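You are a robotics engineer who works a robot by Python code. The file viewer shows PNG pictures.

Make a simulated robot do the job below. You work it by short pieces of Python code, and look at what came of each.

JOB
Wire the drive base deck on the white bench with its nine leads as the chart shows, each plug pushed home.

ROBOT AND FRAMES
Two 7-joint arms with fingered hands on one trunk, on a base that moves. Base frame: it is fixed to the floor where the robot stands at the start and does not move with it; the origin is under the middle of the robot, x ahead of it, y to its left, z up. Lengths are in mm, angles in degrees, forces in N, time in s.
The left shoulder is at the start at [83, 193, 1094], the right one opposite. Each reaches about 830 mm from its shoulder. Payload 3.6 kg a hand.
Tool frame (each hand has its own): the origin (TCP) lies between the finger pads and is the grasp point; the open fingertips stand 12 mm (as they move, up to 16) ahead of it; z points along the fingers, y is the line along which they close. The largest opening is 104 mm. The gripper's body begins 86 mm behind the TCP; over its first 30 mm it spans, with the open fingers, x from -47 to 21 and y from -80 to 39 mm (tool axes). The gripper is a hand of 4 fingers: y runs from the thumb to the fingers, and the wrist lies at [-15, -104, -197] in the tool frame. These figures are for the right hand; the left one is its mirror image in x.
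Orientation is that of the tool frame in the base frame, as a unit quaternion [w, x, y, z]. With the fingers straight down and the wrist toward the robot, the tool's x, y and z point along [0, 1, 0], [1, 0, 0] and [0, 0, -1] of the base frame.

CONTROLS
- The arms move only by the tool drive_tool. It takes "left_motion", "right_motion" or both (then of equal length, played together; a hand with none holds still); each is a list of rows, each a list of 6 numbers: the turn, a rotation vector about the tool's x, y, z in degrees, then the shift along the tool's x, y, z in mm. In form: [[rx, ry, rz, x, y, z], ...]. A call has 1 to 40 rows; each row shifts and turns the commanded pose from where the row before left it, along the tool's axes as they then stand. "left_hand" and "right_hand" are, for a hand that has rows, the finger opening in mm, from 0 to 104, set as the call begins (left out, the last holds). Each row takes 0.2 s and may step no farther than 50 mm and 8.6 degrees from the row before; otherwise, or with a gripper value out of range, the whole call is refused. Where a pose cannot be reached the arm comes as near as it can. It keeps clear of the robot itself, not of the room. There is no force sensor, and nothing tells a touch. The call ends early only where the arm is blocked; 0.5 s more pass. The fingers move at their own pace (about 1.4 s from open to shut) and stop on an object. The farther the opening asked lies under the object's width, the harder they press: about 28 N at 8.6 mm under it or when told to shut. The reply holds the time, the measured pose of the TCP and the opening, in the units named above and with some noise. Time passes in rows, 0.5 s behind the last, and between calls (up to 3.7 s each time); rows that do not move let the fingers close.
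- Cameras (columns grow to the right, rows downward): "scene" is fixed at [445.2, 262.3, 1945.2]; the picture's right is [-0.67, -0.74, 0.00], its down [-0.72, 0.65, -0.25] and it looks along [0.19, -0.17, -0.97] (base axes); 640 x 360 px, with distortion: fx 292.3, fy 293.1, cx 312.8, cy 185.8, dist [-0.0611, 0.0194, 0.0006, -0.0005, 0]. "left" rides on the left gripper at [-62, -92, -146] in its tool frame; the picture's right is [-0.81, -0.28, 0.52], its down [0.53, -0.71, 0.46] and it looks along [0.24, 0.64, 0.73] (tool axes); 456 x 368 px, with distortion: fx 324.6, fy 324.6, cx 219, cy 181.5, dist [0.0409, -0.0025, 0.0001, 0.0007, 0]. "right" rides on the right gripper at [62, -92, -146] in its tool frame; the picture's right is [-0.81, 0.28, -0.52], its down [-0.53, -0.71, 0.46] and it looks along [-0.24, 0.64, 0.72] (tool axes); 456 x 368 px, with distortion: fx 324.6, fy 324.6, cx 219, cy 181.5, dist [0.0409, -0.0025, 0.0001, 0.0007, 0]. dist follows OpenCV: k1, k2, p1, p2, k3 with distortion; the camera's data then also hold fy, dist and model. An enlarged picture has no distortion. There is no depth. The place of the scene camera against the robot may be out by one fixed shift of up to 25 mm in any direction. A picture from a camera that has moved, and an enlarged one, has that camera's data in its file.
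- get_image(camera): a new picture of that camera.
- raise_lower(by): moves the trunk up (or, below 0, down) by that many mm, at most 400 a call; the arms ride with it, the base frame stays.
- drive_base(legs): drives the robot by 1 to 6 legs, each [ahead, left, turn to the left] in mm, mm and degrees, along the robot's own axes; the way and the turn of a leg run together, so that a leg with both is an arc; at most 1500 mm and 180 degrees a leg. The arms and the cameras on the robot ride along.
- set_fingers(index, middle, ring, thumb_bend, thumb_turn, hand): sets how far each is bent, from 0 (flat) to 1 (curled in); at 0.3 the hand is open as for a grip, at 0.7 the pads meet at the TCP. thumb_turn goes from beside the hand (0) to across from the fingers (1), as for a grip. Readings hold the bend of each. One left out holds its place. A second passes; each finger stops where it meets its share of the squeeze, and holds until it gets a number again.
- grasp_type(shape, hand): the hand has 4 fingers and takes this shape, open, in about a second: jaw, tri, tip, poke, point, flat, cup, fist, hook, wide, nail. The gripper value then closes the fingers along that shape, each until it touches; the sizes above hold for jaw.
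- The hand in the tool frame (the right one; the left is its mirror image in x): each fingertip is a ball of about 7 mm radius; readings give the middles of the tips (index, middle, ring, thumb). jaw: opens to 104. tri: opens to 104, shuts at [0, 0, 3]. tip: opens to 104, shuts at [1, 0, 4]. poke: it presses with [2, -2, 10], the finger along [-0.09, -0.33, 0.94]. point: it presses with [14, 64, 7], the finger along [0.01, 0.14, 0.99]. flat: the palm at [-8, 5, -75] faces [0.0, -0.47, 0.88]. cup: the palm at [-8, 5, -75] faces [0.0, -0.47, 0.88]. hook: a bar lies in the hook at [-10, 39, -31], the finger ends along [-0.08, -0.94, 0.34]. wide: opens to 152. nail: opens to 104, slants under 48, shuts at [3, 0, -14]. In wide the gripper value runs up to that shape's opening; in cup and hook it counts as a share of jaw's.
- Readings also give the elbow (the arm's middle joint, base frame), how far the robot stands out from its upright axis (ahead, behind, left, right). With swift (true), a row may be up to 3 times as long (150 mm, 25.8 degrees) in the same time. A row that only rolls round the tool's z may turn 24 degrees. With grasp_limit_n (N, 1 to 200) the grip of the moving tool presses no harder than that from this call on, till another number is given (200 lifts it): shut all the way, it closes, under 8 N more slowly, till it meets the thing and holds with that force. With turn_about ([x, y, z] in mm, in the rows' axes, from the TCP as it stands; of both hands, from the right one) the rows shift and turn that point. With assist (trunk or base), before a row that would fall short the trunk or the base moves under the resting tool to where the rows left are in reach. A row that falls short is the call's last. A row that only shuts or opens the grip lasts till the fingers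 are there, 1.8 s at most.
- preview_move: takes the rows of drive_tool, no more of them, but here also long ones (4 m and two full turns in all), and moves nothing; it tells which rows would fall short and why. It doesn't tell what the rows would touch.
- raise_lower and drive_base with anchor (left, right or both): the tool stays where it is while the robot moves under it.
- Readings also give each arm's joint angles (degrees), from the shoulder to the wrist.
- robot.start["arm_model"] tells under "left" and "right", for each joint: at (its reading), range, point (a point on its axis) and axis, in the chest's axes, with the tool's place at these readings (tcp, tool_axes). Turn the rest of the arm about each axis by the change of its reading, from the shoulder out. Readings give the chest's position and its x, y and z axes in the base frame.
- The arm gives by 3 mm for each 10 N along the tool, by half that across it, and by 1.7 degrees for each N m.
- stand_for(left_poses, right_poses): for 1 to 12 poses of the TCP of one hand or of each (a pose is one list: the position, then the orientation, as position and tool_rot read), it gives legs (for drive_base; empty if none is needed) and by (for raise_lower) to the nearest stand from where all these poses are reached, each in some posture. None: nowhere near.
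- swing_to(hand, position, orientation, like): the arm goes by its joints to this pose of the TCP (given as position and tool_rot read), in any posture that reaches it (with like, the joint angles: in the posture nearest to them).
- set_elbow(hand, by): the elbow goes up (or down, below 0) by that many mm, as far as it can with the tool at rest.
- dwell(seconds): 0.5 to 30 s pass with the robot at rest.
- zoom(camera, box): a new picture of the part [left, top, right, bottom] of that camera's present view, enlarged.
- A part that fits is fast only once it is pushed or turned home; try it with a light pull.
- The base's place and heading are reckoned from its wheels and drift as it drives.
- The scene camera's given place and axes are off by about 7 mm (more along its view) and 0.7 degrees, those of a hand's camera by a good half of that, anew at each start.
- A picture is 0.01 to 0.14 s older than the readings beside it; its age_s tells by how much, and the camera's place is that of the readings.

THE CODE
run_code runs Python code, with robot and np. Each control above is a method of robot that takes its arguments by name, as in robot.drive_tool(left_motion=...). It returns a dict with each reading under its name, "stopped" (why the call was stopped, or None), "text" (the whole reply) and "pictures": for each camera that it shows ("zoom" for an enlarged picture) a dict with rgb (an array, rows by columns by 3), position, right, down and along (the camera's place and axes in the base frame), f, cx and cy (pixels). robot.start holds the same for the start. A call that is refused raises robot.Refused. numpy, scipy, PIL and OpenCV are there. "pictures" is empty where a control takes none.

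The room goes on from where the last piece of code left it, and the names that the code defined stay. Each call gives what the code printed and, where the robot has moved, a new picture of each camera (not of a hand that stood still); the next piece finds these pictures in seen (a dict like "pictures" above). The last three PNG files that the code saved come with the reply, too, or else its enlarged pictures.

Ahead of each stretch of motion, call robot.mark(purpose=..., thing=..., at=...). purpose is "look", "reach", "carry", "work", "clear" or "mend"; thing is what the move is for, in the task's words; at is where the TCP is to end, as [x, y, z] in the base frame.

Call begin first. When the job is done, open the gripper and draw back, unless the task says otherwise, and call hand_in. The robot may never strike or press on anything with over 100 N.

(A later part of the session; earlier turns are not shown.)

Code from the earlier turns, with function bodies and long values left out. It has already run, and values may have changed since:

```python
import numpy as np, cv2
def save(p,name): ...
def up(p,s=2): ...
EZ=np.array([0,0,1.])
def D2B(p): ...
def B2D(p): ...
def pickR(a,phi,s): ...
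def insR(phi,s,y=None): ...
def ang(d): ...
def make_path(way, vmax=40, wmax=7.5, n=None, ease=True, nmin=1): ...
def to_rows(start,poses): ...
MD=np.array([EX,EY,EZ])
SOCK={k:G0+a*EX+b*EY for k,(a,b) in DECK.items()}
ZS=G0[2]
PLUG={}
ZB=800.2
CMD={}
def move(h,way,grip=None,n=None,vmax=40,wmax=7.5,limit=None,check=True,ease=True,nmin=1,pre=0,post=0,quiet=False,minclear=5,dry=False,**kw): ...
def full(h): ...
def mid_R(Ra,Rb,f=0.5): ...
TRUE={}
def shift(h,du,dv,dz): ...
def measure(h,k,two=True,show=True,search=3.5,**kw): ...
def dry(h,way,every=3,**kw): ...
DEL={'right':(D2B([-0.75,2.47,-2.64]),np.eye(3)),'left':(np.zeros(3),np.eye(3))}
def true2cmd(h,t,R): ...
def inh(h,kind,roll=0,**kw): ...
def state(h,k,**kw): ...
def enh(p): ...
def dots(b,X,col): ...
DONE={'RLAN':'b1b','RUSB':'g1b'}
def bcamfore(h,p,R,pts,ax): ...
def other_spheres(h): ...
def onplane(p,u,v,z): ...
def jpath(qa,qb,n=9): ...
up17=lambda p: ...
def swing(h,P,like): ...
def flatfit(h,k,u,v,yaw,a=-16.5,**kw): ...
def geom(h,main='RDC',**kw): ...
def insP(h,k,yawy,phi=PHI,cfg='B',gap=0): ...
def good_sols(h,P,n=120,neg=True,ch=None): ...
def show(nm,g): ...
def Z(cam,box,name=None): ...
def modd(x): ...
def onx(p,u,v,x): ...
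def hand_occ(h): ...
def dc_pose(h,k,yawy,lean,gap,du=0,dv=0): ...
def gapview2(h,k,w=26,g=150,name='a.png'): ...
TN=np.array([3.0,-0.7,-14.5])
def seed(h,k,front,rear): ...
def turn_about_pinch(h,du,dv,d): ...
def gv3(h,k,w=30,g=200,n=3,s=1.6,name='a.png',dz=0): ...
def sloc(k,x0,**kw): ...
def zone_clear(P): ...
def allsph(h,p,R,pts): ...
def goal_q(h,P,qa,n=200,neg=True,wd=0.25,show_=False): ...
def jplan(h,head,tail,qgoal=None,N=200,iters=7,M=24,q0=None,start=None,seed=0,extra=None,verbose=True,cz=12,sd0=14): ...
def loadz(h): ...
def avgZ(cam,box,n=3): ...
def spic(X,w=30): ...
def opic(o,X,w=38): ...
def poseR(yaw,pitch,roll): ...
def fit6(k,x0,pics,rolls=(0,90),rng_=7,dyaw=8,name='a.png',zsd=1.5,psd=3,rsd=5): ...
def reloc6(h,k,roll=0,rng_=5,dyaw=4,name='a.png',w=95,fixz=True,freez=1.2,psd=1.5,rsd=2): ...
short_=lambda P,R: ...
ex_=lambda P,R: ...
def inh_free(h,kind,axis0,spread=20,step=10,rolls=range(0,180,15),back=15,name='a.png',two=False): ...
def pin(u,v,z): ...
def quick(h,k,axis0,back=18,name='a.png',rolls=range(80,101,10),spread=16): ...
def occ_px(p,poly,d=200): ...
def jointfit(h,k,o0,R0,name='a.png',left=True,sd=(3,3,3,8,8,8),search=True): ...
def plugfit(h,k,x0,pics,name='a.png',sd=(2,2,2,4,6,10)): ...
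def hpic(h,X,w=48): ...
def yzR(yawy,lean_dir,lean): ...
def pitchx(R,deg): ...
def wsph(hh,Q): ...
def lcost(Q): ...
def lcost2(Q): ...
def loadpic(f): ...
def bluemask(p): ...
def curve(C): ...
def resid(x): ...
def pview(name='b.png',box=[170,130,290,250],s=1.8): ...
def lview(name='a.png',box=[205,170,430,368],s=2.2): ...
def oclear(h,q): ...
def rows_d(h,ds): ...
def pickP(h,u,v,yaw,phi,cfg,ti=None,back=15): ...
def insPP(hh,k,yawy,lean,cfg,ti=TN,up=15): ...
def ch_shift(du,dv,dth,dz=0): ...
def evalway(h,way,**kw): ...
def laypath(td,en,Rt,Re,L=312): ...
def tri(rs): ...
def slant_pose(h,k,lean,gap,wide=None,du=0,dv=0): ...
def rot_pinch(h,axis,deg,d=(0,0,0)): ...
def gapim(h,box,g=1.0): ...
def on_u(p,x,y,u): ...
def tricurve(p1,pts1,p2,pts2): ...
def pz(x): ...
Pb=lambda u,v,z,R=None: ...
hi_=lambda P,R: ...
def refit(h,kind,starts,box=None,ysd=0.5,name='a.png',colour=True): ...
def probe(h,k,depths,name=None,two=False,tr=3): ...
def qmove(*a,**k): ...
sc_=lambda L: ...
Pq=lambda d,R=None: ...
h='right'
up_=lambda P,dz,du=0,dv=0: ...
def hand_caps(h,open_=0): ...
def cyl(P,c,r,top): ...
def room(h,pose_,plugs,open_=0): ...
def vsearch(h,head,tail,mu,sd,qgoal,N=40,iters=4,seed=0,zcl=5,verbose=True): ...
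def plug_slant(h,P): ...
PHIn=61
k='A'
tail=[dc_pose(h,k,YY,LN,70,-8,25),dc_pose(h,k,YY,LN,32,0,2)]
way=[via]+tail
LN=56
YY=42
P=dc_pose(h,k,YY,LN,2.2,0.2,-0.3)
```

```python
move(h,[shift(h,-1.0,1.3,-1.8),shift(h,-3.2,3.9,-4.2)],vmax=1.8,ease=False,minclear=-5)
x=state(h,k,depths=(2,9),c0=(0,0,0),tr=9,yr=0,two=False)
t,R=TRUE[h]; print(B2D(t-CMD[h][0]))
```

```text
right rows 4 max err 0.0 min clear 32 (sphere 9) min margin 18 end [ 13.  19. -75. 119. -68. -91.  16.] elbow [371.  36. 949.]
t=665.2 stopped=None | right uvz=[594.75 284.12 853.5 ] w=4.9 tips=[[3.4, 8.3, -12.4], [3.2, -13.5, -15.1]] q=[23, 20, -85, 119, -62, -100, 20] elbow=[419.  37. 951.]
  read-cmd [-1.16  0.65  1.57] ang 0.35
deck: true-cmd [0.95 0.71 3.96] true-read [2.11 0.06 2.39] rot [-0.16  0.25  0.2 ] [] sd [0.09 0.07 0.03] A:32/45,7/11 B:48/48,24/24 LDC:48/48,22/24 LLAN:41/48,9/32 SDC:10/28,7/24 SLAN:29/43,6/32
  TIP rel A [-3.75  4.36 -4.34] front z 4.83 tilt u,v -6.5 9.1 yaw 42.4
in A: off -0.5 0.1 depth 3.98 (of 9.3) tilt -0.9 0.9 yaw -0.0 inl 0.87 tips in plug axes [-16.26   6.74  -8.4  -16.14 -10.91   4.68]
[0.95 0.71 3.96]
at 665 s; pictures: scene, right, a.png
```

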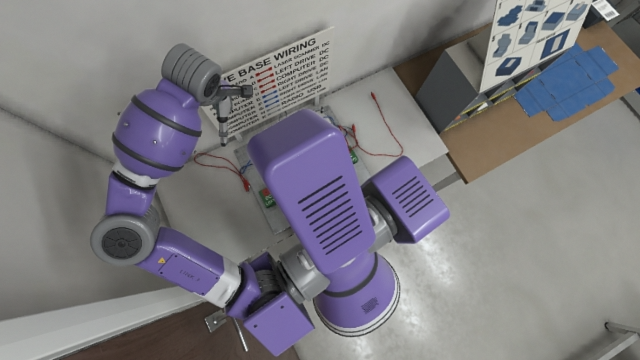

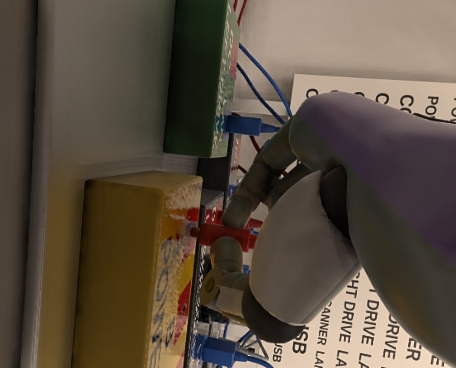

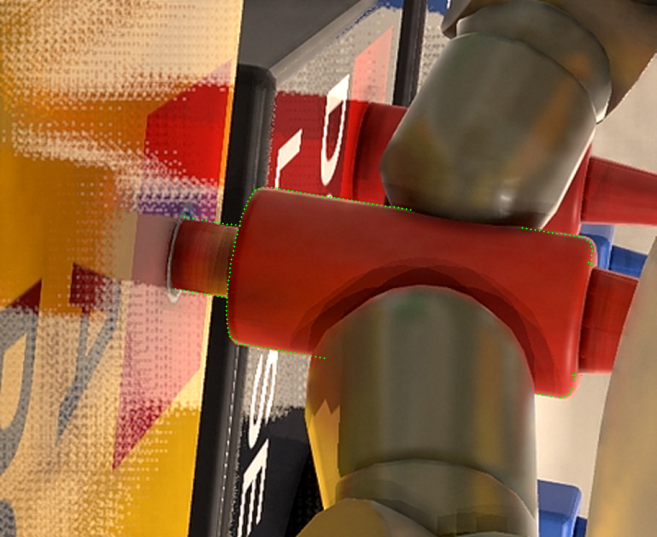

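```python
move(h,[shift(h,-1.5,-1.5,-10.5)],vmax=1.8,ease=False,minclear=-5,limit=200,pre=1)
x=state(h,k,depths=(5,9.8),c0=(0,0,0),tr=6,yr=0,two=False)
t,R=TRUE[h]; print(B2D(t-CMD[h][0])); save(gapim(h,[174,208,214,252]),'b.png')
```

```text
right rows 6 max err 0.0 min clear 22 (sphere 9) min margin 18 end [ 10.  18. -72. 117. -69. -87.  17.] elbow [356.  36. 950.]
t=666.9 stopped=None | right uvz=[596.45 283.94 847.1 ] w=3.7 tips=[[2.9, 9.5, -12.7], [1.5, -12.0, -14.7]] q=[23, 21, -85, 118, -62, -99, 22] elbow=[418.  33. 952.]
  read-cmd [2.04 1.97 5.67] ang 0.66
deck: true-cmd [2.5  1.74 7.58] true-read [ 0.46 -0.23  1.91] rot [-0.13  0.12  0.18] [] sd [0.12 0.1  0.03] A:30/42 B:43/43,23/24 LDC:47/48,21/24 LLAN:41/48,10/32 SLAN:31/43,3/32
  TIP rel A [ -0.46  -0.17 -10.86] front z -1.51 tilt u,v -0.7 1.2 yaw -0.1
in A: off -0.1 -0.0 depth 7.64 (of 9.3) tilt 7.3 -0.4 yaw -0.0 inl 0.58 tips in plug axes [-12.78   9.54  -8.33 -15.22  -6.93   5.5 ]
[2.5  1.74 7.58]
at 667 s; pictures: scene, right, a.png, b.png
```

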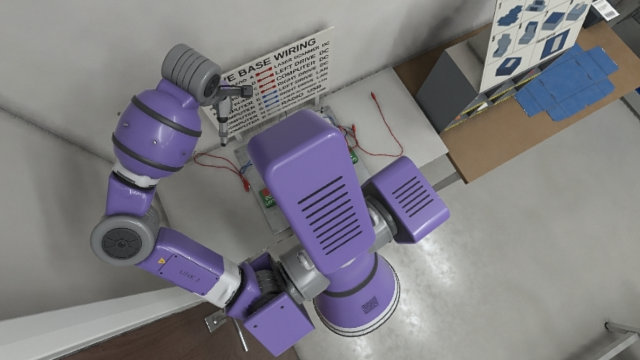

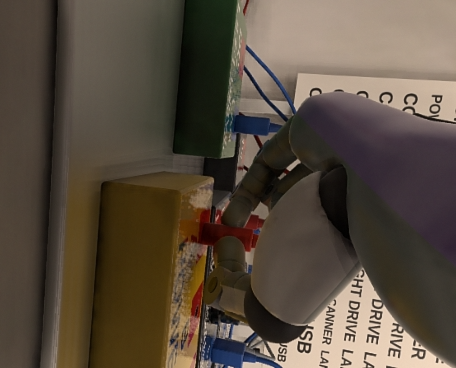

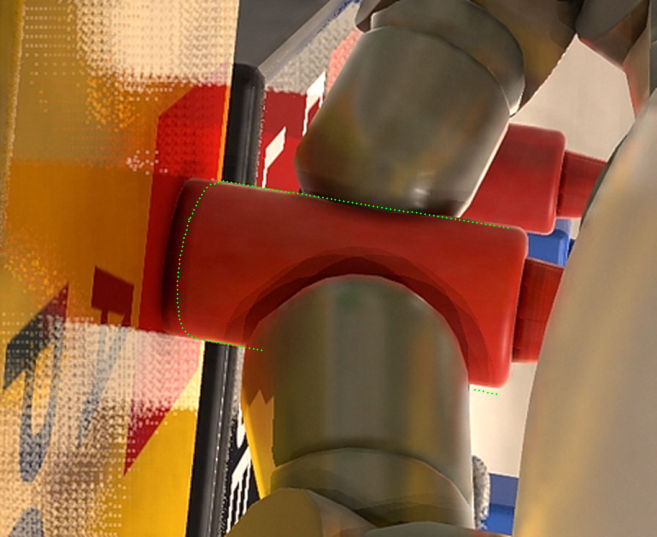

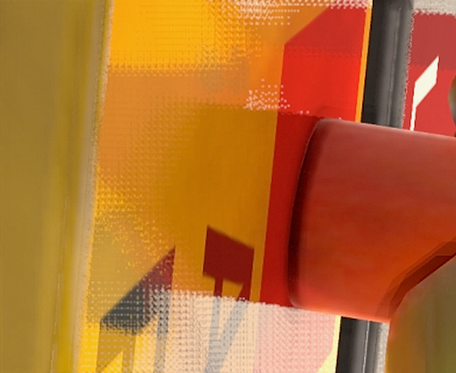

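```python
x=probe(h,k,(8.4,9.9),tr=0); g0=gapim(h,[174,208,214,252])
move(h,[shift(h,0,0,-1.5)],vmax=1.5,ease=False,minclear=-5); x=probe(h,k,(8.4,9.9),tr=0); g1=gapim(h,[174,208,214,252])
move(h,[shift(h,1.2,1.6,9.3)],vmax=3.2,ease=False,minclear=-5); x=probe(h,k,(7.6,9.9),tr=0,name='b.png'); g2=gapim(h,[174,208,214,252])
save(np.hstack([g0,g1,g2]),'a.png')
```

```text
cmd z 841.4 true-cmd [2.47 1.75 7.58] depth 8.95 tilt -4.9 2.3 yaw -0.0 tips a [-15.4 -14.9]
right rows 2 max err 0.0 min clear 20 (sphere 9) min margin 19 end [ 17.  20. -79. 117. -65. -94.  20.] elbow [391.  32. 950.]
t=667.6 stopped=None | right uvz=[595.91 283.6  846.1 ] w=3.6 tips=[[3.2, 8.0, -12.2], [1.7, -11.2, -16.4]] q=[23, 20, -85, 118, -62, -99, 22] elbow=[419.  31. 950.]
  read-cmd [1.51 1.63 6.17] ang 0.66
   cmd z 839.9 true-cmd [2.22 2.03 8.18] depth 8.38 tilt -0.3 0.7 yaw -0.0 tips a [-13.  -14.9]
right rows 3 max err 0.0 min clear 24 (sphere 9) min margin 19 end [ 15.  19. -77. 118. -66. -92.  18.] elbow [380.  35. 950.]
t=668.7 stopped=None | right uvz=[596.28 283.38 848.9 ] w=1.7 tips=[[2.8, 8.7, -11.7], [2.9, -11.8, -15.6]] q=[23, 20, -85, 118, -62, -100, 21] elbow=[416.  33. 953.]
  read-cmd [ 0.67 -0.19 -0.33] ang 0.15
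   cmd z 849.2 true-cmd [1.42 0.13 0.74] depth 9.16 tilt -5.0 3.5 yaw -0.0 tips a [-15.8 -15.5]
at 669 s; pictures: scene, b.png, a.png
```

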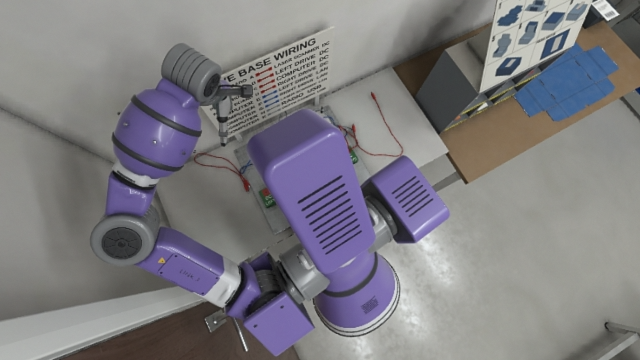

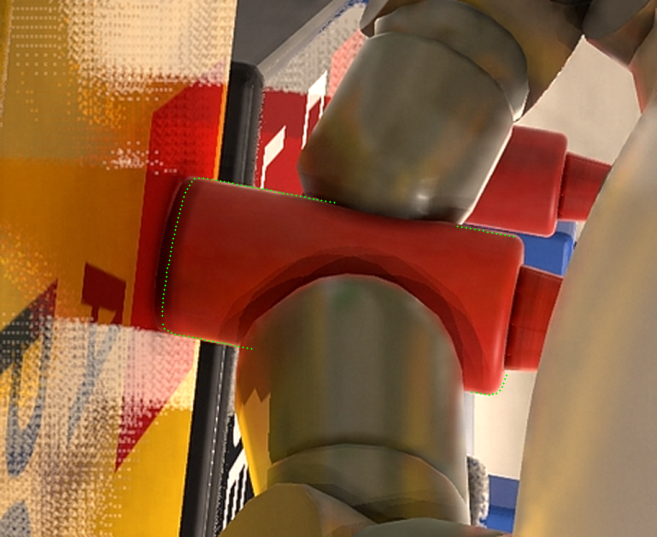

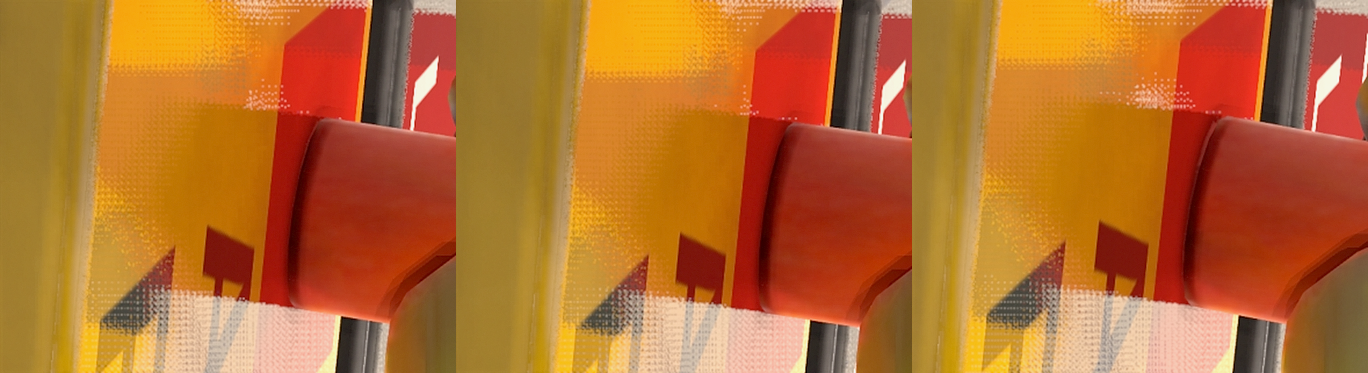

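```python
move(h,[shift(h,-0.6,-1.1,-7.0)],vmax=3.6,ease=False,minclear=-5)
robot.mark(purpose='clear',thing='red DC lead plug in socket A',at=shift(h,-10,10,40)[0].round().tolist())
move(h,[shift(h,0.6,1.0,3.5)],vmax=4,grip=21,limit=10,post=3,minclear=-5)
DONE['A']='r3b'
save(gapim(h,[165,195,265,275]),'a.png')
X=D2B([745,465,806]); sp=spic(X,24); q=opic('left',X,34); save(up(sp,2),'b.png'); save(up(q,2),'c.png')
```

```text
right rows 2 max err 0.0 min clear 23 (sphere 9) min margin 19 end [ 17.  20. -79. 117. -65. -94.  20.] elbow [390.  33. 950.]
t=669.5 stopped=None | right uvz=[594.45 284.46 847.5 ] w=2.1 tips=[[3.0, 8.8, -11.8], [1.6, -12.1, -13.6]] q=[22, 20, -85, 118, -62, -99, 22] elbow=[419.  32. 951.]
  read-cmd [-0.55  1.99  5.27] ang 0.44
right rows 1 max err 0.0 min clear 26 (sphere 9) min margin 19 end [ 19.  20. -82. 117. -64. -96.  20.] elbow [402.  34. 951.]
t=670.8 stopped=None | right uvz=[595.28 284.88 846.4 ] w=22.1 tips=[[1.3, 18.9, -13.3], [0.9, -19.0, -15.2]] q=[22, 20, -85, 118, -62, -99, 22] elbow=[415.  34. 951.]
  read-cmd [-0.33  1.41  0.67] ang 0.23
at 671 s; pictures: scene, right, a.png, b.png, c.png
```

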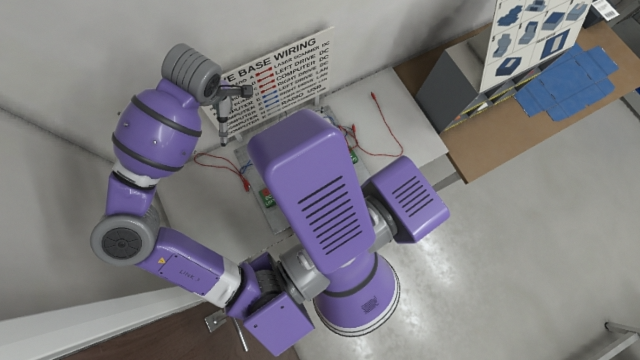

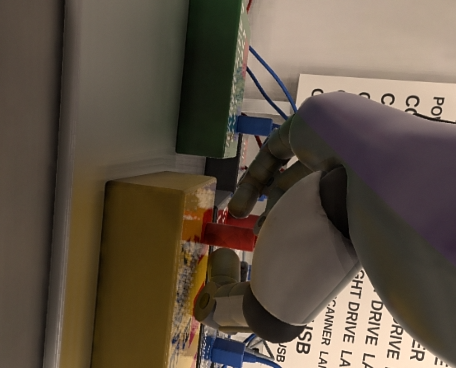

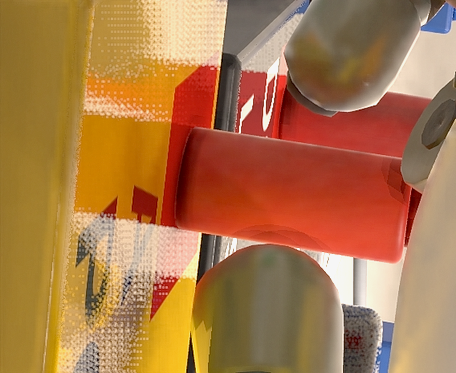

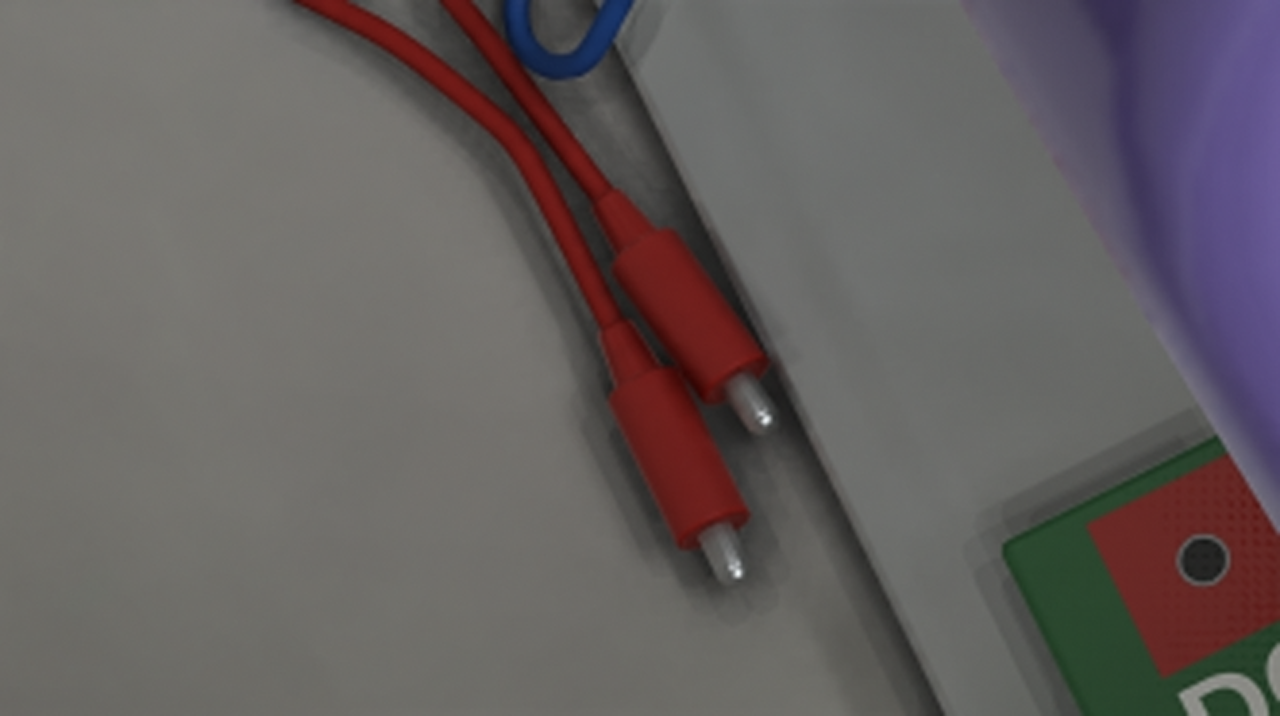

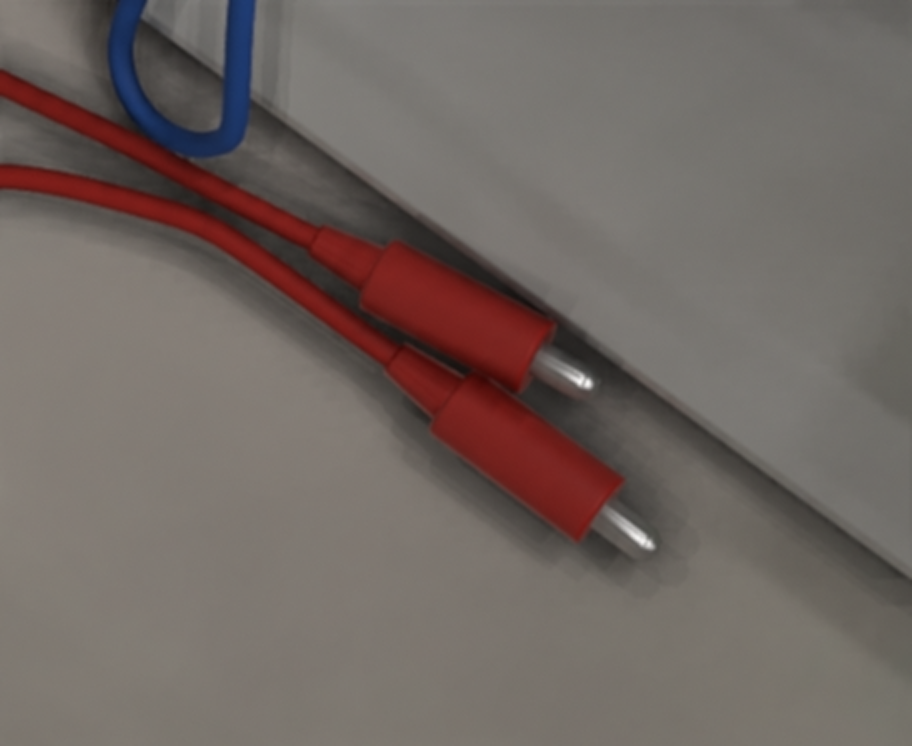

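```python
def final_pose(k,yawy,lean,back=15):
    R=insR(lean,1,ang(yawy)); out=R@np.array([-np.cos(np.radians(lean)),0,np.sin(np.radians(lean))])
    return SOCK[k]+EZ*back-3.4*out-R@np.array([3,-2,-14.])-DEL[h][0],R
for k_,pl_,ys in [('LDC',['LLAN'],(20,35,50,65,80,100)),('B',['A','SDC'],(10,25,40,55,70,85,100,115)),('C',['A','B','D','SLAN'],(0,15,30,45,60,75,90,105,120)),('CDC',['E','SDC','LLAN','LDC'],(0,15,30,45,60))]:
    for y in ys:
        for ln in (44,52,60):
            P=final_pose(k_,y,ln); r_=room(h,P,pl_,-2); g=good_sols(h,P,n=60)
            print(k_,y,ln,' '.join('%s %d(%d)'%(a,*b) for a,b in r_.items() if b[0]<15 and a!='face'),'| m',g and round(g[1]))
```

```text
LDC 20 44  | m 10
LDC 20 52  | m 9
LDC 20 60  | m 8
LDC 35 44  | m 19
LDC 35 52  | m 18
LDC 35 60  | m 15
LDC 50 44  | m 28
LDC 50 52  | m 27
LDC 50 60  | m 25
LDC 65 44 LLAN 8(5) | m 32
LDC 65 52 LLAN 9(5) | m 34
LDC 65 60 LLAN 10(5) | m 35
LDC 80 44 LLAN -2(5) LLAN~ 5(5) | m 28
LDC 80 52 LLAN -1(5) LLAN~ 5(5) | m 29
LDC 80 60 LLAN 0(5) LLAN~ 6(5) | m 32
LDC 100 44 LLAN -13(4) LLAN~ -6(4) | m 26
LDC 100 52 LLAN -13(4) LLAN~ -6(4) | m 27
LDC 100 60 LLAN -12(4) LLAN~ -6(4) | m 29
B 10 44 A~ 1(13) | m 23
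B 10 52 A 11(7) A~ 6(13) | m 9
B 10 60 A 7(7) A~ 6(14) | m 18
B 25 44 A 6(2) A~ 3(9) | m 19
B 25 52 A 5(2) A~ 3(9) | m 24
B 25 60 A 4(2) A~ 3(12) | m 26
B 40 44 A -3(2) A~ -7(9) | m 14
B 40 52 A -4(2) A~ -5(9) | m 18
B 40 60 A -4(2) A~ -6(12) | m 24
B 55 44 A -10(1) A~ -12(9) | m 10
B 55 52 A -10(1) A~ -10(9) | m 14
B 55 60 A -11(1) A~ -10(12) | m 18
B 70 44 A -8(1) A~ -6(9) | m 7
B 70 52 A -9(1) A~ -5(1) | m 10
B 70 60 A -8(1) A~ -4(1) | m 14
B 85 44 A -3(1) A~ 1(12) | m 6
B 85 52 A -3(1) A~ 1(1) | m 9
B 85 60 A -2(1) A~ 2(1) | m 13
B 100 44 A 4(1) A~ 8(1) | m 8
B 100 52 A 5(1) A~ 9(1) | m 10
B 100 60 A 6(1) A~ 10(1) | m 13
B 115 44 A 13(1) | m 11
B 115 52 A 14(1) | m 13
B 115 60  | m 15
C 0 44 A~ 6(13) B~ 2(13) | m 21
C 0 52 dome 14(2) A 14(13) A~ -6(13) B 10(7) B~ 6(13) | m 11
C 0 60 dome 14(2) A 2(13) A~ -13(13) B 5(7) B~ 7(7) | m 17
C 15 44 A~ 6(13) B 13(2) B~ 1(13) | m 17
C 15 52 A 14(13) A~ -4(13) B 12(2) B~ 6(13) | m 22
C 15 60 A 3(13) A~ -9(13) B 8(7) B~ 6(14) | m 19
C 30 44 A~ 10(2) B 3(2) B~ 0(9) | m 12
C 30 52 A 10(2) A~ 5(2) B 2(2) B~ 0(9) | m 17
C 30 60 A 2(2) A~ 2(2) B 1(2) B~ 0(12) | m 19
C 45 44 B -6(2) B~ -8(9) | m 8
C 45 52 B -5(2) B~ -7(9) | m 12
C 45 60 A 14(2) B -7(2) B~ -8(12) | m 17
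C 60 44 B -12(1) B~ -10(9) D 12(5) | m 6
C 60 52 B -12(1) B~ -10(1) D 13(5) | m 9
C 60 60 B -11(1) B~ -9(1) D 14(5) | m 14
C 75 44 B -7(1) B~ -3(12) D 2(5) D~ 6(5) | m 5
C 75 52 B -7(1) B~ -3(1) D 3(5) D~ 7(5) | m 8
C 75 60 B -6(1) B~ -2(1) D 4(5) D~ 8(5) | m 12
C 90 44 B -1(1) B~ 3(1) D -8(5) D~ -4(5) | m 6
C 90 52 B 0(1) B~ 4(1) D -7(5) D~ -3(5) | m 9
C 90 60 B 0(1) B~ 4(1) D -7(5) D~ -3(5) | m 12
C 105 44 B 7(1) B~ 11(1) D -13(4) D~ -10(5) | m 9
C 105 52 B 8(1) B~ 12(1) D -14(4) D~ -10(4) | m 11
C 105 60 B 9(1) B~ 13(1) D -15(4) D~ -11(4) | m 14
C 120 44 D -10(5) D~ -9(5) | m 13
C 120 52 D -12(5) D~ -10(5) | m 15
C 120 60 D -12(5) D~ -10(5) | m 18
CDC 0 44  | m 13
CDC 0 52  | m 10
CDC 0 60  | m 7
CDC 15 44  | m 17
CDC 15 52 LDC~ 4(15) | m 16
CDC 15 60 LDC~ -5(15) | m 15
CDC 30 44 LLAN~ 12(15) LDC~ 14(15) | m 24
CDC 30 52 LLAN~ 7(15) LDC~ -2(15) | m 25
CDC 30 60 LLAN~ 5(15) LDC 9(15) LDC~ -18(15) | m 23
CDC 45 44 LLAN~ 6(15) | m 33
CDC 45 52 LLAN~ -6(15) LDC~ 10(15) | m 34
CDC 45 60 LLAN 7(13) LLAN~ -15(15) LDC~ -4(15) | m 34
CDC 60 44 E 10(5) LLAN~ 10(15) | m 35
CDC 60 52 E 11(5) LLAN~ -3(15) | m 37
CDC 60 60 E 12(5) LLAN 6(13) LLAN~ -15(15) | m 40
at 671 s; pictures: none, as the robot has not moved
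```

```python
r=fit6('r4a',(721,468,180),[sp,q],rolls=(0,),name='a.png',rng_=4); PLUG['r4a']=np.r_[r[0][:2],ZB+6,r[0][3]]
r=fit6('r4b',(740,456,188),[sp,q],rolls=(0,),name='b.png',rng_=4); PLUG['r4b']=np.r_[r[0][:2],ZB+6,r[0][3]]
for px in [(620,40),(940,710)]: print(onplane(sp,px[0]/2,px[1]/2,803.2))
for px in [(150,25),(905,570)]: print(onplane(q,px[0]/2,px[1]/2,803.2))
for yaw in (180,188,170):
  for phi in (64,70,76):
    Rn=pitchx(pickR(ang(yaw),phi,1),2); s=good_sols(h,true2cmd(h,D2B([750,470,808])-Rn@TN,Rn)); print(yaw,phi,s and (s[0].round(),round(s[1]),round(s[2])))
```

```text
r4a roll 0 [720.39 468.03 806.07 180.44  -1.57   9.49] score 0.46 0.64
r4b roll 0 [739.63 455.24 807.27 189.09  -1.08  15.02] score 0.44 0.63
[798.65 448.68 803.2 ]
[680.13 449.73 803.2 ]
[813.64 449.75 803.2 ]
[682.37 449.01 803.2 ]
180 64 (array([ 78.,  -6., -89.,  26., 123., -62., -62.]), 17, 6)
180 70 (array([ 77.,   1., -89.,  42., 114., -54., -55.]), 24, 11)
180 76 (array([ 74.,   5., -83.,  52., 100., -50., -48.]), 28, 15)
188 64 None
188 70 (array([ 80.,  -7., -95.,  27., 126., -61., -69.]), 16, 13)
188 76 (array([ 78.,   0., -89.,  43., 111., -55., -61.]), 23, 17)
170 64 (array([ 78.,   3., -95.,  45., 123., -47., -47.]), 26, 4)
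170 70 (array([ 75.,   7., -87.,  54., 105., -45., -38.]), 30, 10)
170 76 (array([ 75.,   9., -88.,  62.,  94., -41., -31.]), 32, 14)
at 671 s; pictures: a.png, b.png
```

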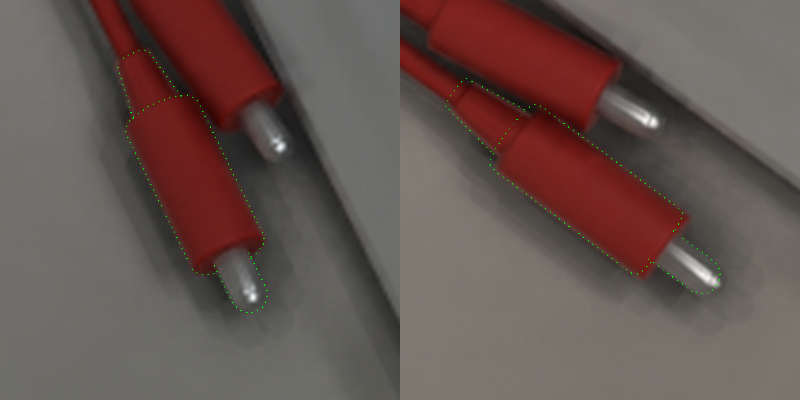

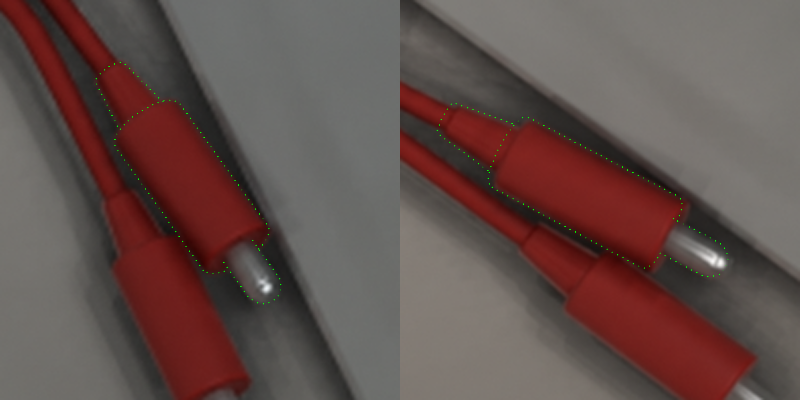

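```python
Rn=pitchx(pickR(ang(176),70,1),2); TH=np.array([1.5,-18.8,-15.1])
Pt=lambda u,v,z,R=None:true2cmd(h,D2B([u,v,z])-(Rn if R is None else R)@TH,Rn if R is None else R)
head=[shift(h,-6,7,14),shift(h,-16,18,55),shift(h,-20,45,95)]
tail=[Pt(712,470,900),Pt(719,454,835)]
for via in [(640,430,960,.5),(630,450,950,.55),(650,440,980,.5)]:
    way=head+[(D2B(via[:3]),mid_R(CMD[h][1],Rn,via[3]))]+tail; print(evalway(h,way))
way=head+[(D2B([635,445,955]),mid_R(CMD[h][1],Rn,.5))]+tail; dry(h,way,every=2)
for w in head: print(room(h,w,['A','LLAN','SDC']))
print(room(h,Pt(719,454,809.5),['LLAN','E']))
Pc,rc,nc=hand_caps(h); t,R=Pt(719,454,809.5); W=(Pc@R.T+t+DEL[h][0])@MD.T
def boxd(W,lo,hi): d=np.maximum(np.array(lo)-W,W-np.array(hi)); return np.linalg.norm(np.maximum(d,0),axis=1)+np.minimum(d.max(1),0)
for nm,lo,hi in [('leftbox',[620,330,0],[700,428,ZS]),('comp',[720,90,0],[789,364,ZS]),('plate',[517,2,0],[905,449.5,803.2])]:
    d=boxd(W,lo,hi)-rc; print(nm,d.min().round(1),nc[d.argmin()])
```

```text
{'n': 18, 'err': np.float64(0.0), 'clear': 33, 'marg': 10, 'q6': 74, 'oc': 127, 'cam': 0, 'dq': 13, 'end': array([ 54.,  -0., -44.,  65.,  62., -74., -38.])}
{'n': 18, 'err': np.float64(0.0), 'clear': 33, 'marg': 10, 'q6': 74, 'oc': 133, 'cam': 0, 'dq': 14, 'end': array([ 54.,  -0., -44.,  65.,  62., -74., -38.])}
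{'n': 18, 'err': np.float64(0.0), 'clear': 33, 'marg': 7, 'q6': 73, 'oc': 115, 'cam': 0, 'dq': 14, 'end': array([ 55.,   0., -45.,  65.,  64., -73., -37.])}
right rows 18 max err 0.0 min clear 33 (sphere 9) min margin 10 end [ 54.  -0. -44.  65.  63. -74. -38.] elbow [ 579.  157. 1011.]
[588. 292. 864.] [ 19.  18. -82. 120. -65. -98.  16.] 0.0 44 [396.  43. 948.]
[577. 317. 930.] [ 11.   9. -78. 127. -73. -97.   0.] 0.0 110 [353.  88. 943.]
[581. 361. 948.] [  7.  -1. -71. 130. -65. -92. -12.] 0.0 136 [328. 138. 947.]
[601. 405. 953.] [ 11. -10. -62. 129. -46. -94. -21.] 0.0 149 [346. 188. 952.]
[628. 439. 955.] [  24.  -13.  -53.  125.  -21. -102.  -20.] 0.0 118 [416. 207. 957.]
[655. 459. 950.] [  36.  -10.  -45.  117.    6. -102.  -15.] 0.0 87 [485. 196. 968.]
[685. 477. 929.] [ 46.  -5. -40. 103.  31. -94. -15.] 0.0 92 [537. 177. 987.]
[706. 488. 897.] [ 53.  -3. -40.  83.  51. -84. -24.] 0.0 107 [ 572.  168. 1008.]
[714. 479. 839.] [ 54.  -1. -42.  69.  61. -76. -35.] 0.0 51 [ 579.  160. 1011.]
right hand would fall short: row 2, 3 (row 2: the arm would meet the robot's body; short by 12.0 mm and 0.0 degrees; another posture of the arm reaches the last pose; with assist the robot looks for a place from which the rows are in reach)
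{'dome': (86, 0), 'face': (20, 5), 'A': (7, 3), 'A~': (11, 3), 'LLAN': (61, 1), 'LLAN~': (67, 1), 'SDC': (74, 0), 'SDC~': (78, 0)}
{'dome': (110, 0), 'face': (61, 5), 'A': (35, 3), 'A~': (22, 3), 'LLAN': (81, 1), 'LLAN~': (74, 1), 'SDC': (95, 0), 'SDC~': (92, 0)}
{'dome': (150, 0), 'face': (101, 5), 'A': (78, 3), 'A~': (57, 3), 'LLAN': (107, 0), 'LLAN~': (91, 1), 'SDC': (129, 0), 'SDC~': (118, 0)}
{'dome': (136, 16), 'face': (-38, 0), 'LLAN': (60, 16), 'LLAN~': (37, 16), 'E': (71, 15), 'E~': (53, 15)}
leftbox 8.8 5
comp 44.3 6
plate -0.7 3
at 671 s; pictures: scene
```

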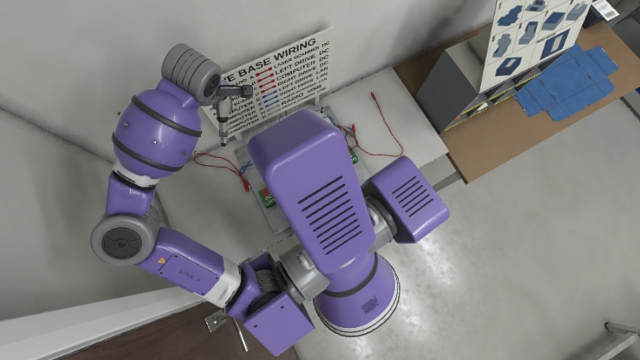

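```python
head=[shift(h,-2,7,14),shift(h,0,26,52),shift(h,12,62,88)]
for w in head: print(room(h,w,['A','LLAN','SDC']))
way=head+[(D2B([650,450,950]),mid_R(CMD[h][1],Rn,.5))]+tail; print(evalway(h,way)); print(robot.preview_move(right_motion=to_rows(CMD[h],make_path([CMD[h]]+way,36,7.5)))['text'].split('\n')[0])
```

```text
{'dome': (84, 0), 'face': (20, 5), 'A': (4, 3), 'A~': (7, 3), 'LLAN': (57, 1), 'LLAN~': (63, 1), 'SDC': (71, 0), 'SDC~': (74, 0)}
{'dome': (106, 0), 'face': (58, 5), 'A': (27, 3), 'A~': (12, 3), 'LLAN': (64, 1), 'LLAN~': (57, 1), 'SDC': (85, 0), 'SDC~': (82, 0)}
{'dome': (139, 3), 'face': (94, 5), 'A': (69, 5), 'A~': (49, 5), 'LLAN': (80, 0), 'LLAN~': (62, 0), 'SDC': (116, 0), 'SDC~': (105, 0)}
{'n': 18, 'err': np.float64(0.0), 'clear': 33, 'marg': 11, 'q6': 73, 'oc': 131, 'cam': 0, 'dq': 13, 'end': array([ 55.,  -0., -44.,  65.,  63., -73., -38.])}
every row is in reach
at 671 s; pictures: scene
```

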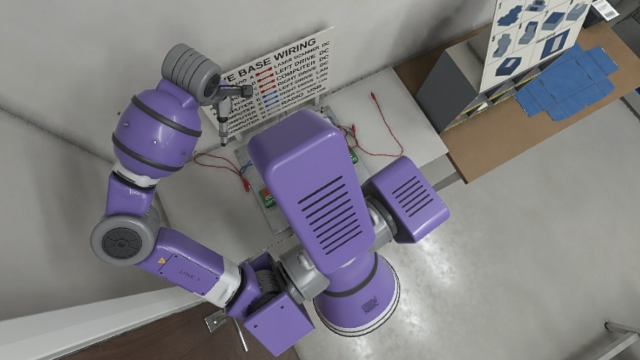

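```python
way[0]=shift(h,-3.5,7,14)
robot.mark(purpose='reach',thing='red DC lead plugs (left drive)',at=tail[-1][0].round().tolist())
move(h,way,vmax=36,post=1)
k='r4a'; x=reloc6(h,k,0,fixz=False,psd=2,w=120,rng_=4)
save(full(h),'b.png')
```

```text
right rows 18 max err 0.0 min clear 33 (sphere 9) min margin 11 end [ 55.  -0. -44.  65.  63. -73. -38.] elbow [ 580.  156. 1011.]
t=674.9 stopped=None | right uvz=[717.39 474.14 820.2 ] w=21.3 tips=[[2.2, 17.9, -13.0], [0.9, -19.0, -15.2]] q=[55, 0, -45, 66, 64, -73, -37] elbow=[ 582.  155. 1010.]
  read-cmd [1.27 1.08 1.74] ang 0.31
r4a [721.24 466.6  806.21 181.43  -0.26  -0.01] dz 0.03 +- 1.17 score 0.39 0.49 tips(a,left,up) [  0.01 -24.13  34.24   1.98  12.8   34.65]
at 675 s; pictures: scene, right, a.png, b.png
```

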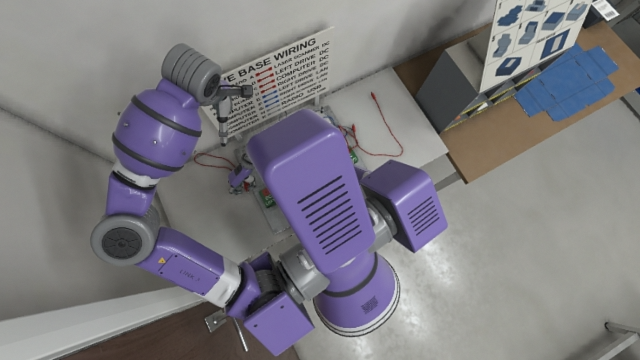

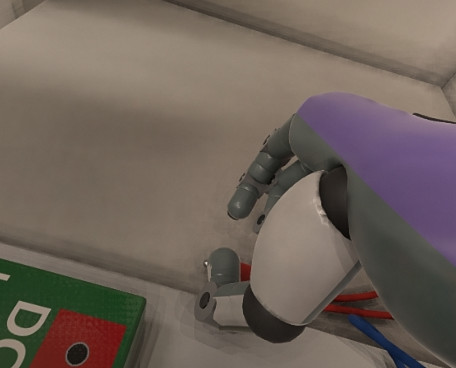

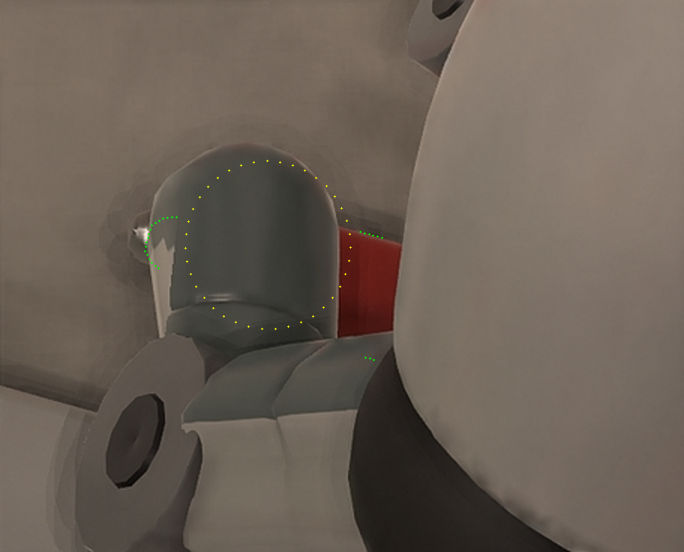

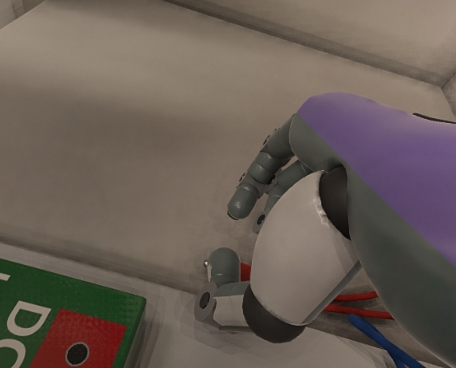

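```python
way=[Pt(719,451.5,822),Pt(719,451.5,810),Pt(720.5,459,809.3),Pt(725,470,808.3),Pt(732,484,807.8),Pt(735,500,807.8),Pt(736,516,807.8)]
robot.mark(purpose='work',thing='red DC lead plug (part it from its twin)',at=way[-1][0].round().tolist())
move(h,way,vmax=8,ease=False,minclear=-8)
save(up(avgZ(h,[150,170,330,330],1),2),'a.png'); lview('b.png',box=[260,230,380,330])
```

```text
right rows 12 max err 0.0 min clear 14 (sphere 8) min margin 11 end [ 68. -12. -60.  33.  81. -59. -49.] elbow [ 610.  228. 1067.]
t=677.8 stopped=None | right uvz=[733.45 536.05 794.1 ] w=21.3 tips=[[2.2, 17.9, -13.0], [1.4, -18.0, -15.4]] q=[68, -12, -59, 35, 80, -59, -48] elbow=[ 610.  227. 1064.]
  read-cmd [0.33 0.99 2.84] ang 0.22
at 678 s; pictures: scene, right, a.png, b.png
```

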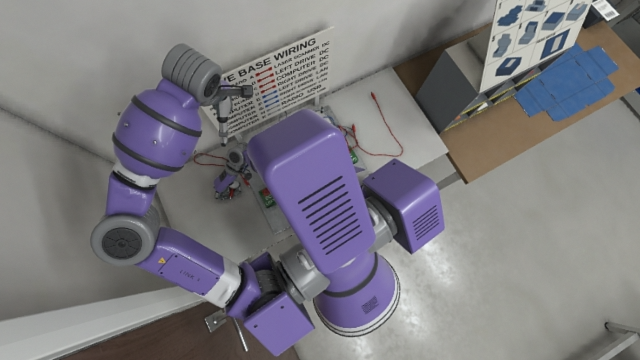

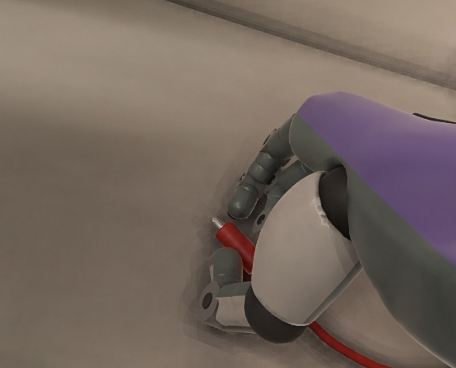

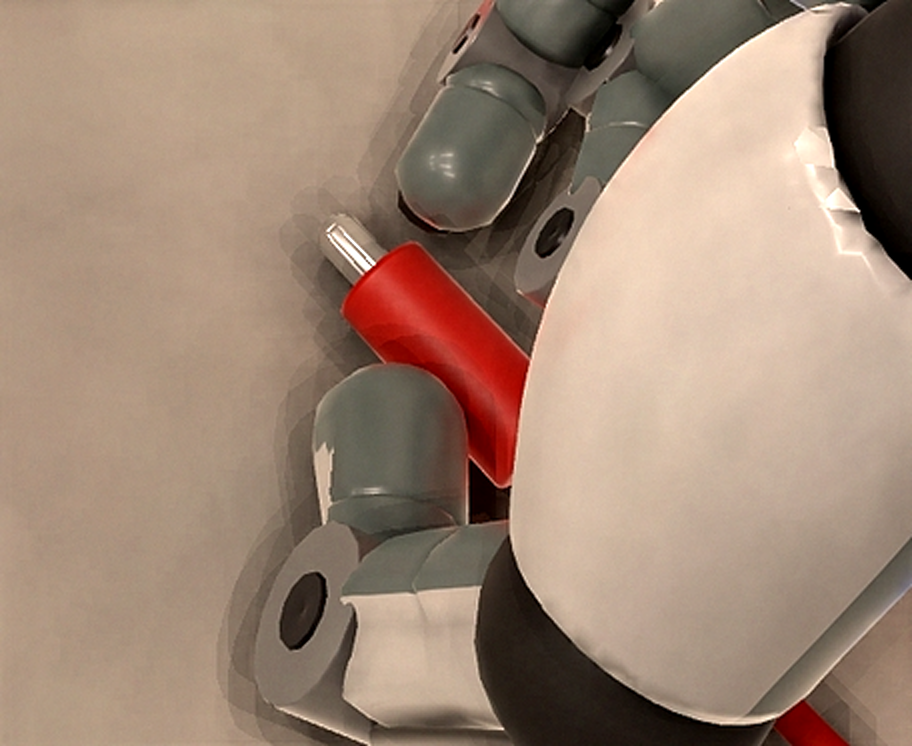

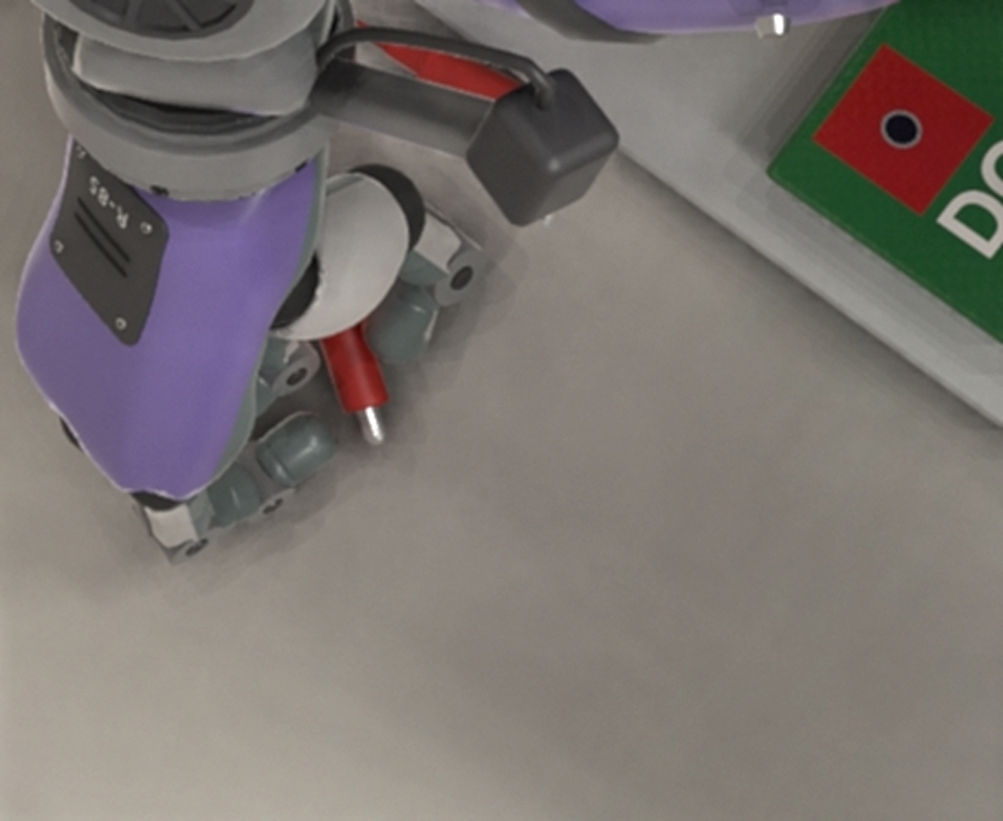

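```python
Rn2=pitchx(pickR(ang(180),68,1),1.5)
way=[Pt(735,513,826),Pt(745,480,836),Pt(757,441,826,Rn2)]
print(evalway(h,way+[Pt(757,441,811,Rn2),Pt(757,465,808,Rn2)]))
robot.mark(purpose='reach',thing='red DC lead plug for LEFT DRIVE DC',at=way[-1][0].round().tolist())
move(h,way,vmax=22,minclear=-8,post=1)
k='r4b'; x=reloc6(h,k,0,fixz=False,psd=2,w=110,rng_=4)
```

```text
{'n': 5, 'err': np.float64(0.0), 'clear': 10, 'marg': 14, 'q6': 60, 'oc': 221, 'cam': 0, 'dq': 11, 'end': array([ 72.,  -9., -61.,  28.,  90., -66., -59.])}
right rows 6 max err 0.0 min clear 18 (sphere 9) min margin 13 end [ 70.   0. -63.  44.  89. -67. -50.] elbow [ 631.  165. 1066.]
t=679.6 stopped=None | right uvz=[752.27 460.87 810.9 ] w=20.9 tips=[[2.2, 17.9, -13.0], [3.0, -17.6, -15.3]] q=[70, 1, -65, 45, 91, -66, -50] elbow=[ 636.  164. 1068.]
  read-cmd [0.05 1.13 1.47] ang 0.13
r4b [741.58 453.82 807.38 190.34  -0.58  -0.41] dz 1.21 +- 0.36 score 0.65 0.86 tips(a,left,up) [-18.4  -20.96  23.8  -11.8   13.97  25.37]
at 680 s; pictures: scene, right, a.png
```

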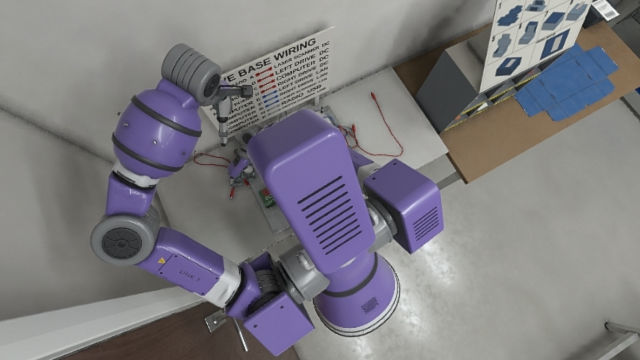

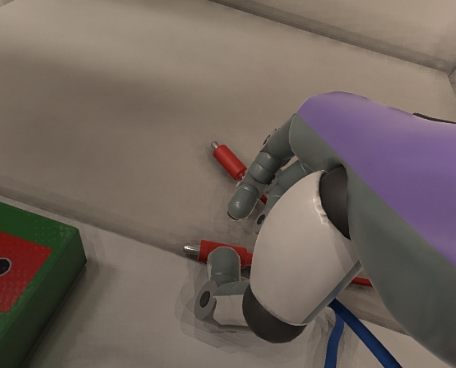

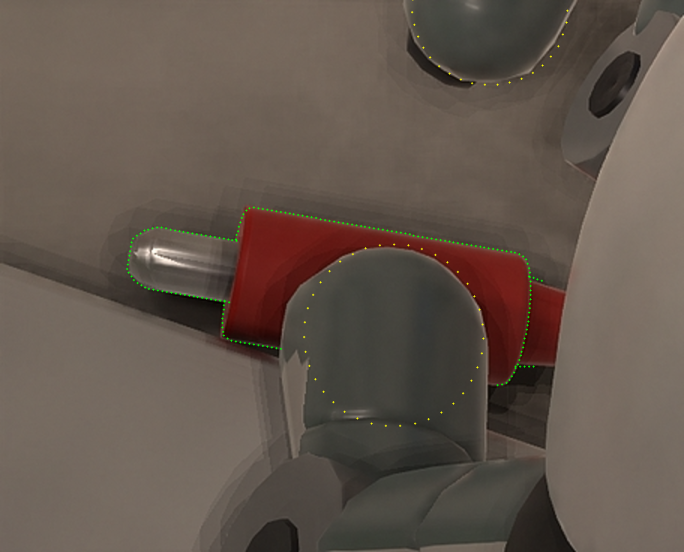

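```python
way=[Pt(760,440,816,Rn2),Pt(761,441,810.8,Rn2),Pt(761,450,810.5,Rn2),Pt(761,457,809,Rn2),Pt(761,464,807.3,Rn2)]
move(h,way,vmax=6,ease=False,minclear=-8)
save(up(avgZ(h,[150,170,330,330],1),2),'b.png')
```

```text
right rows 7 max err 0.0 min clear 10 (sphere 9) min margin 13 end [ 74. -10. -67.  24.  97. -64. -61.] elbow [ 629.  220. 1087.]
t=681.4 stopped=None | right uvz=[758.67 483.87 797.2 ] w=20.9 tips=[[2.2, 17.9, -13.0], [3.1, -19.1, -15.4]] q=[75, -9, -73, 26, 102, -63, -60] elbow=[ 634.  219. 1090.]
  read-cmd [2.45 1.13 6.47] ang 0.38
at 681 s; pictures: scene, right, b.png
```

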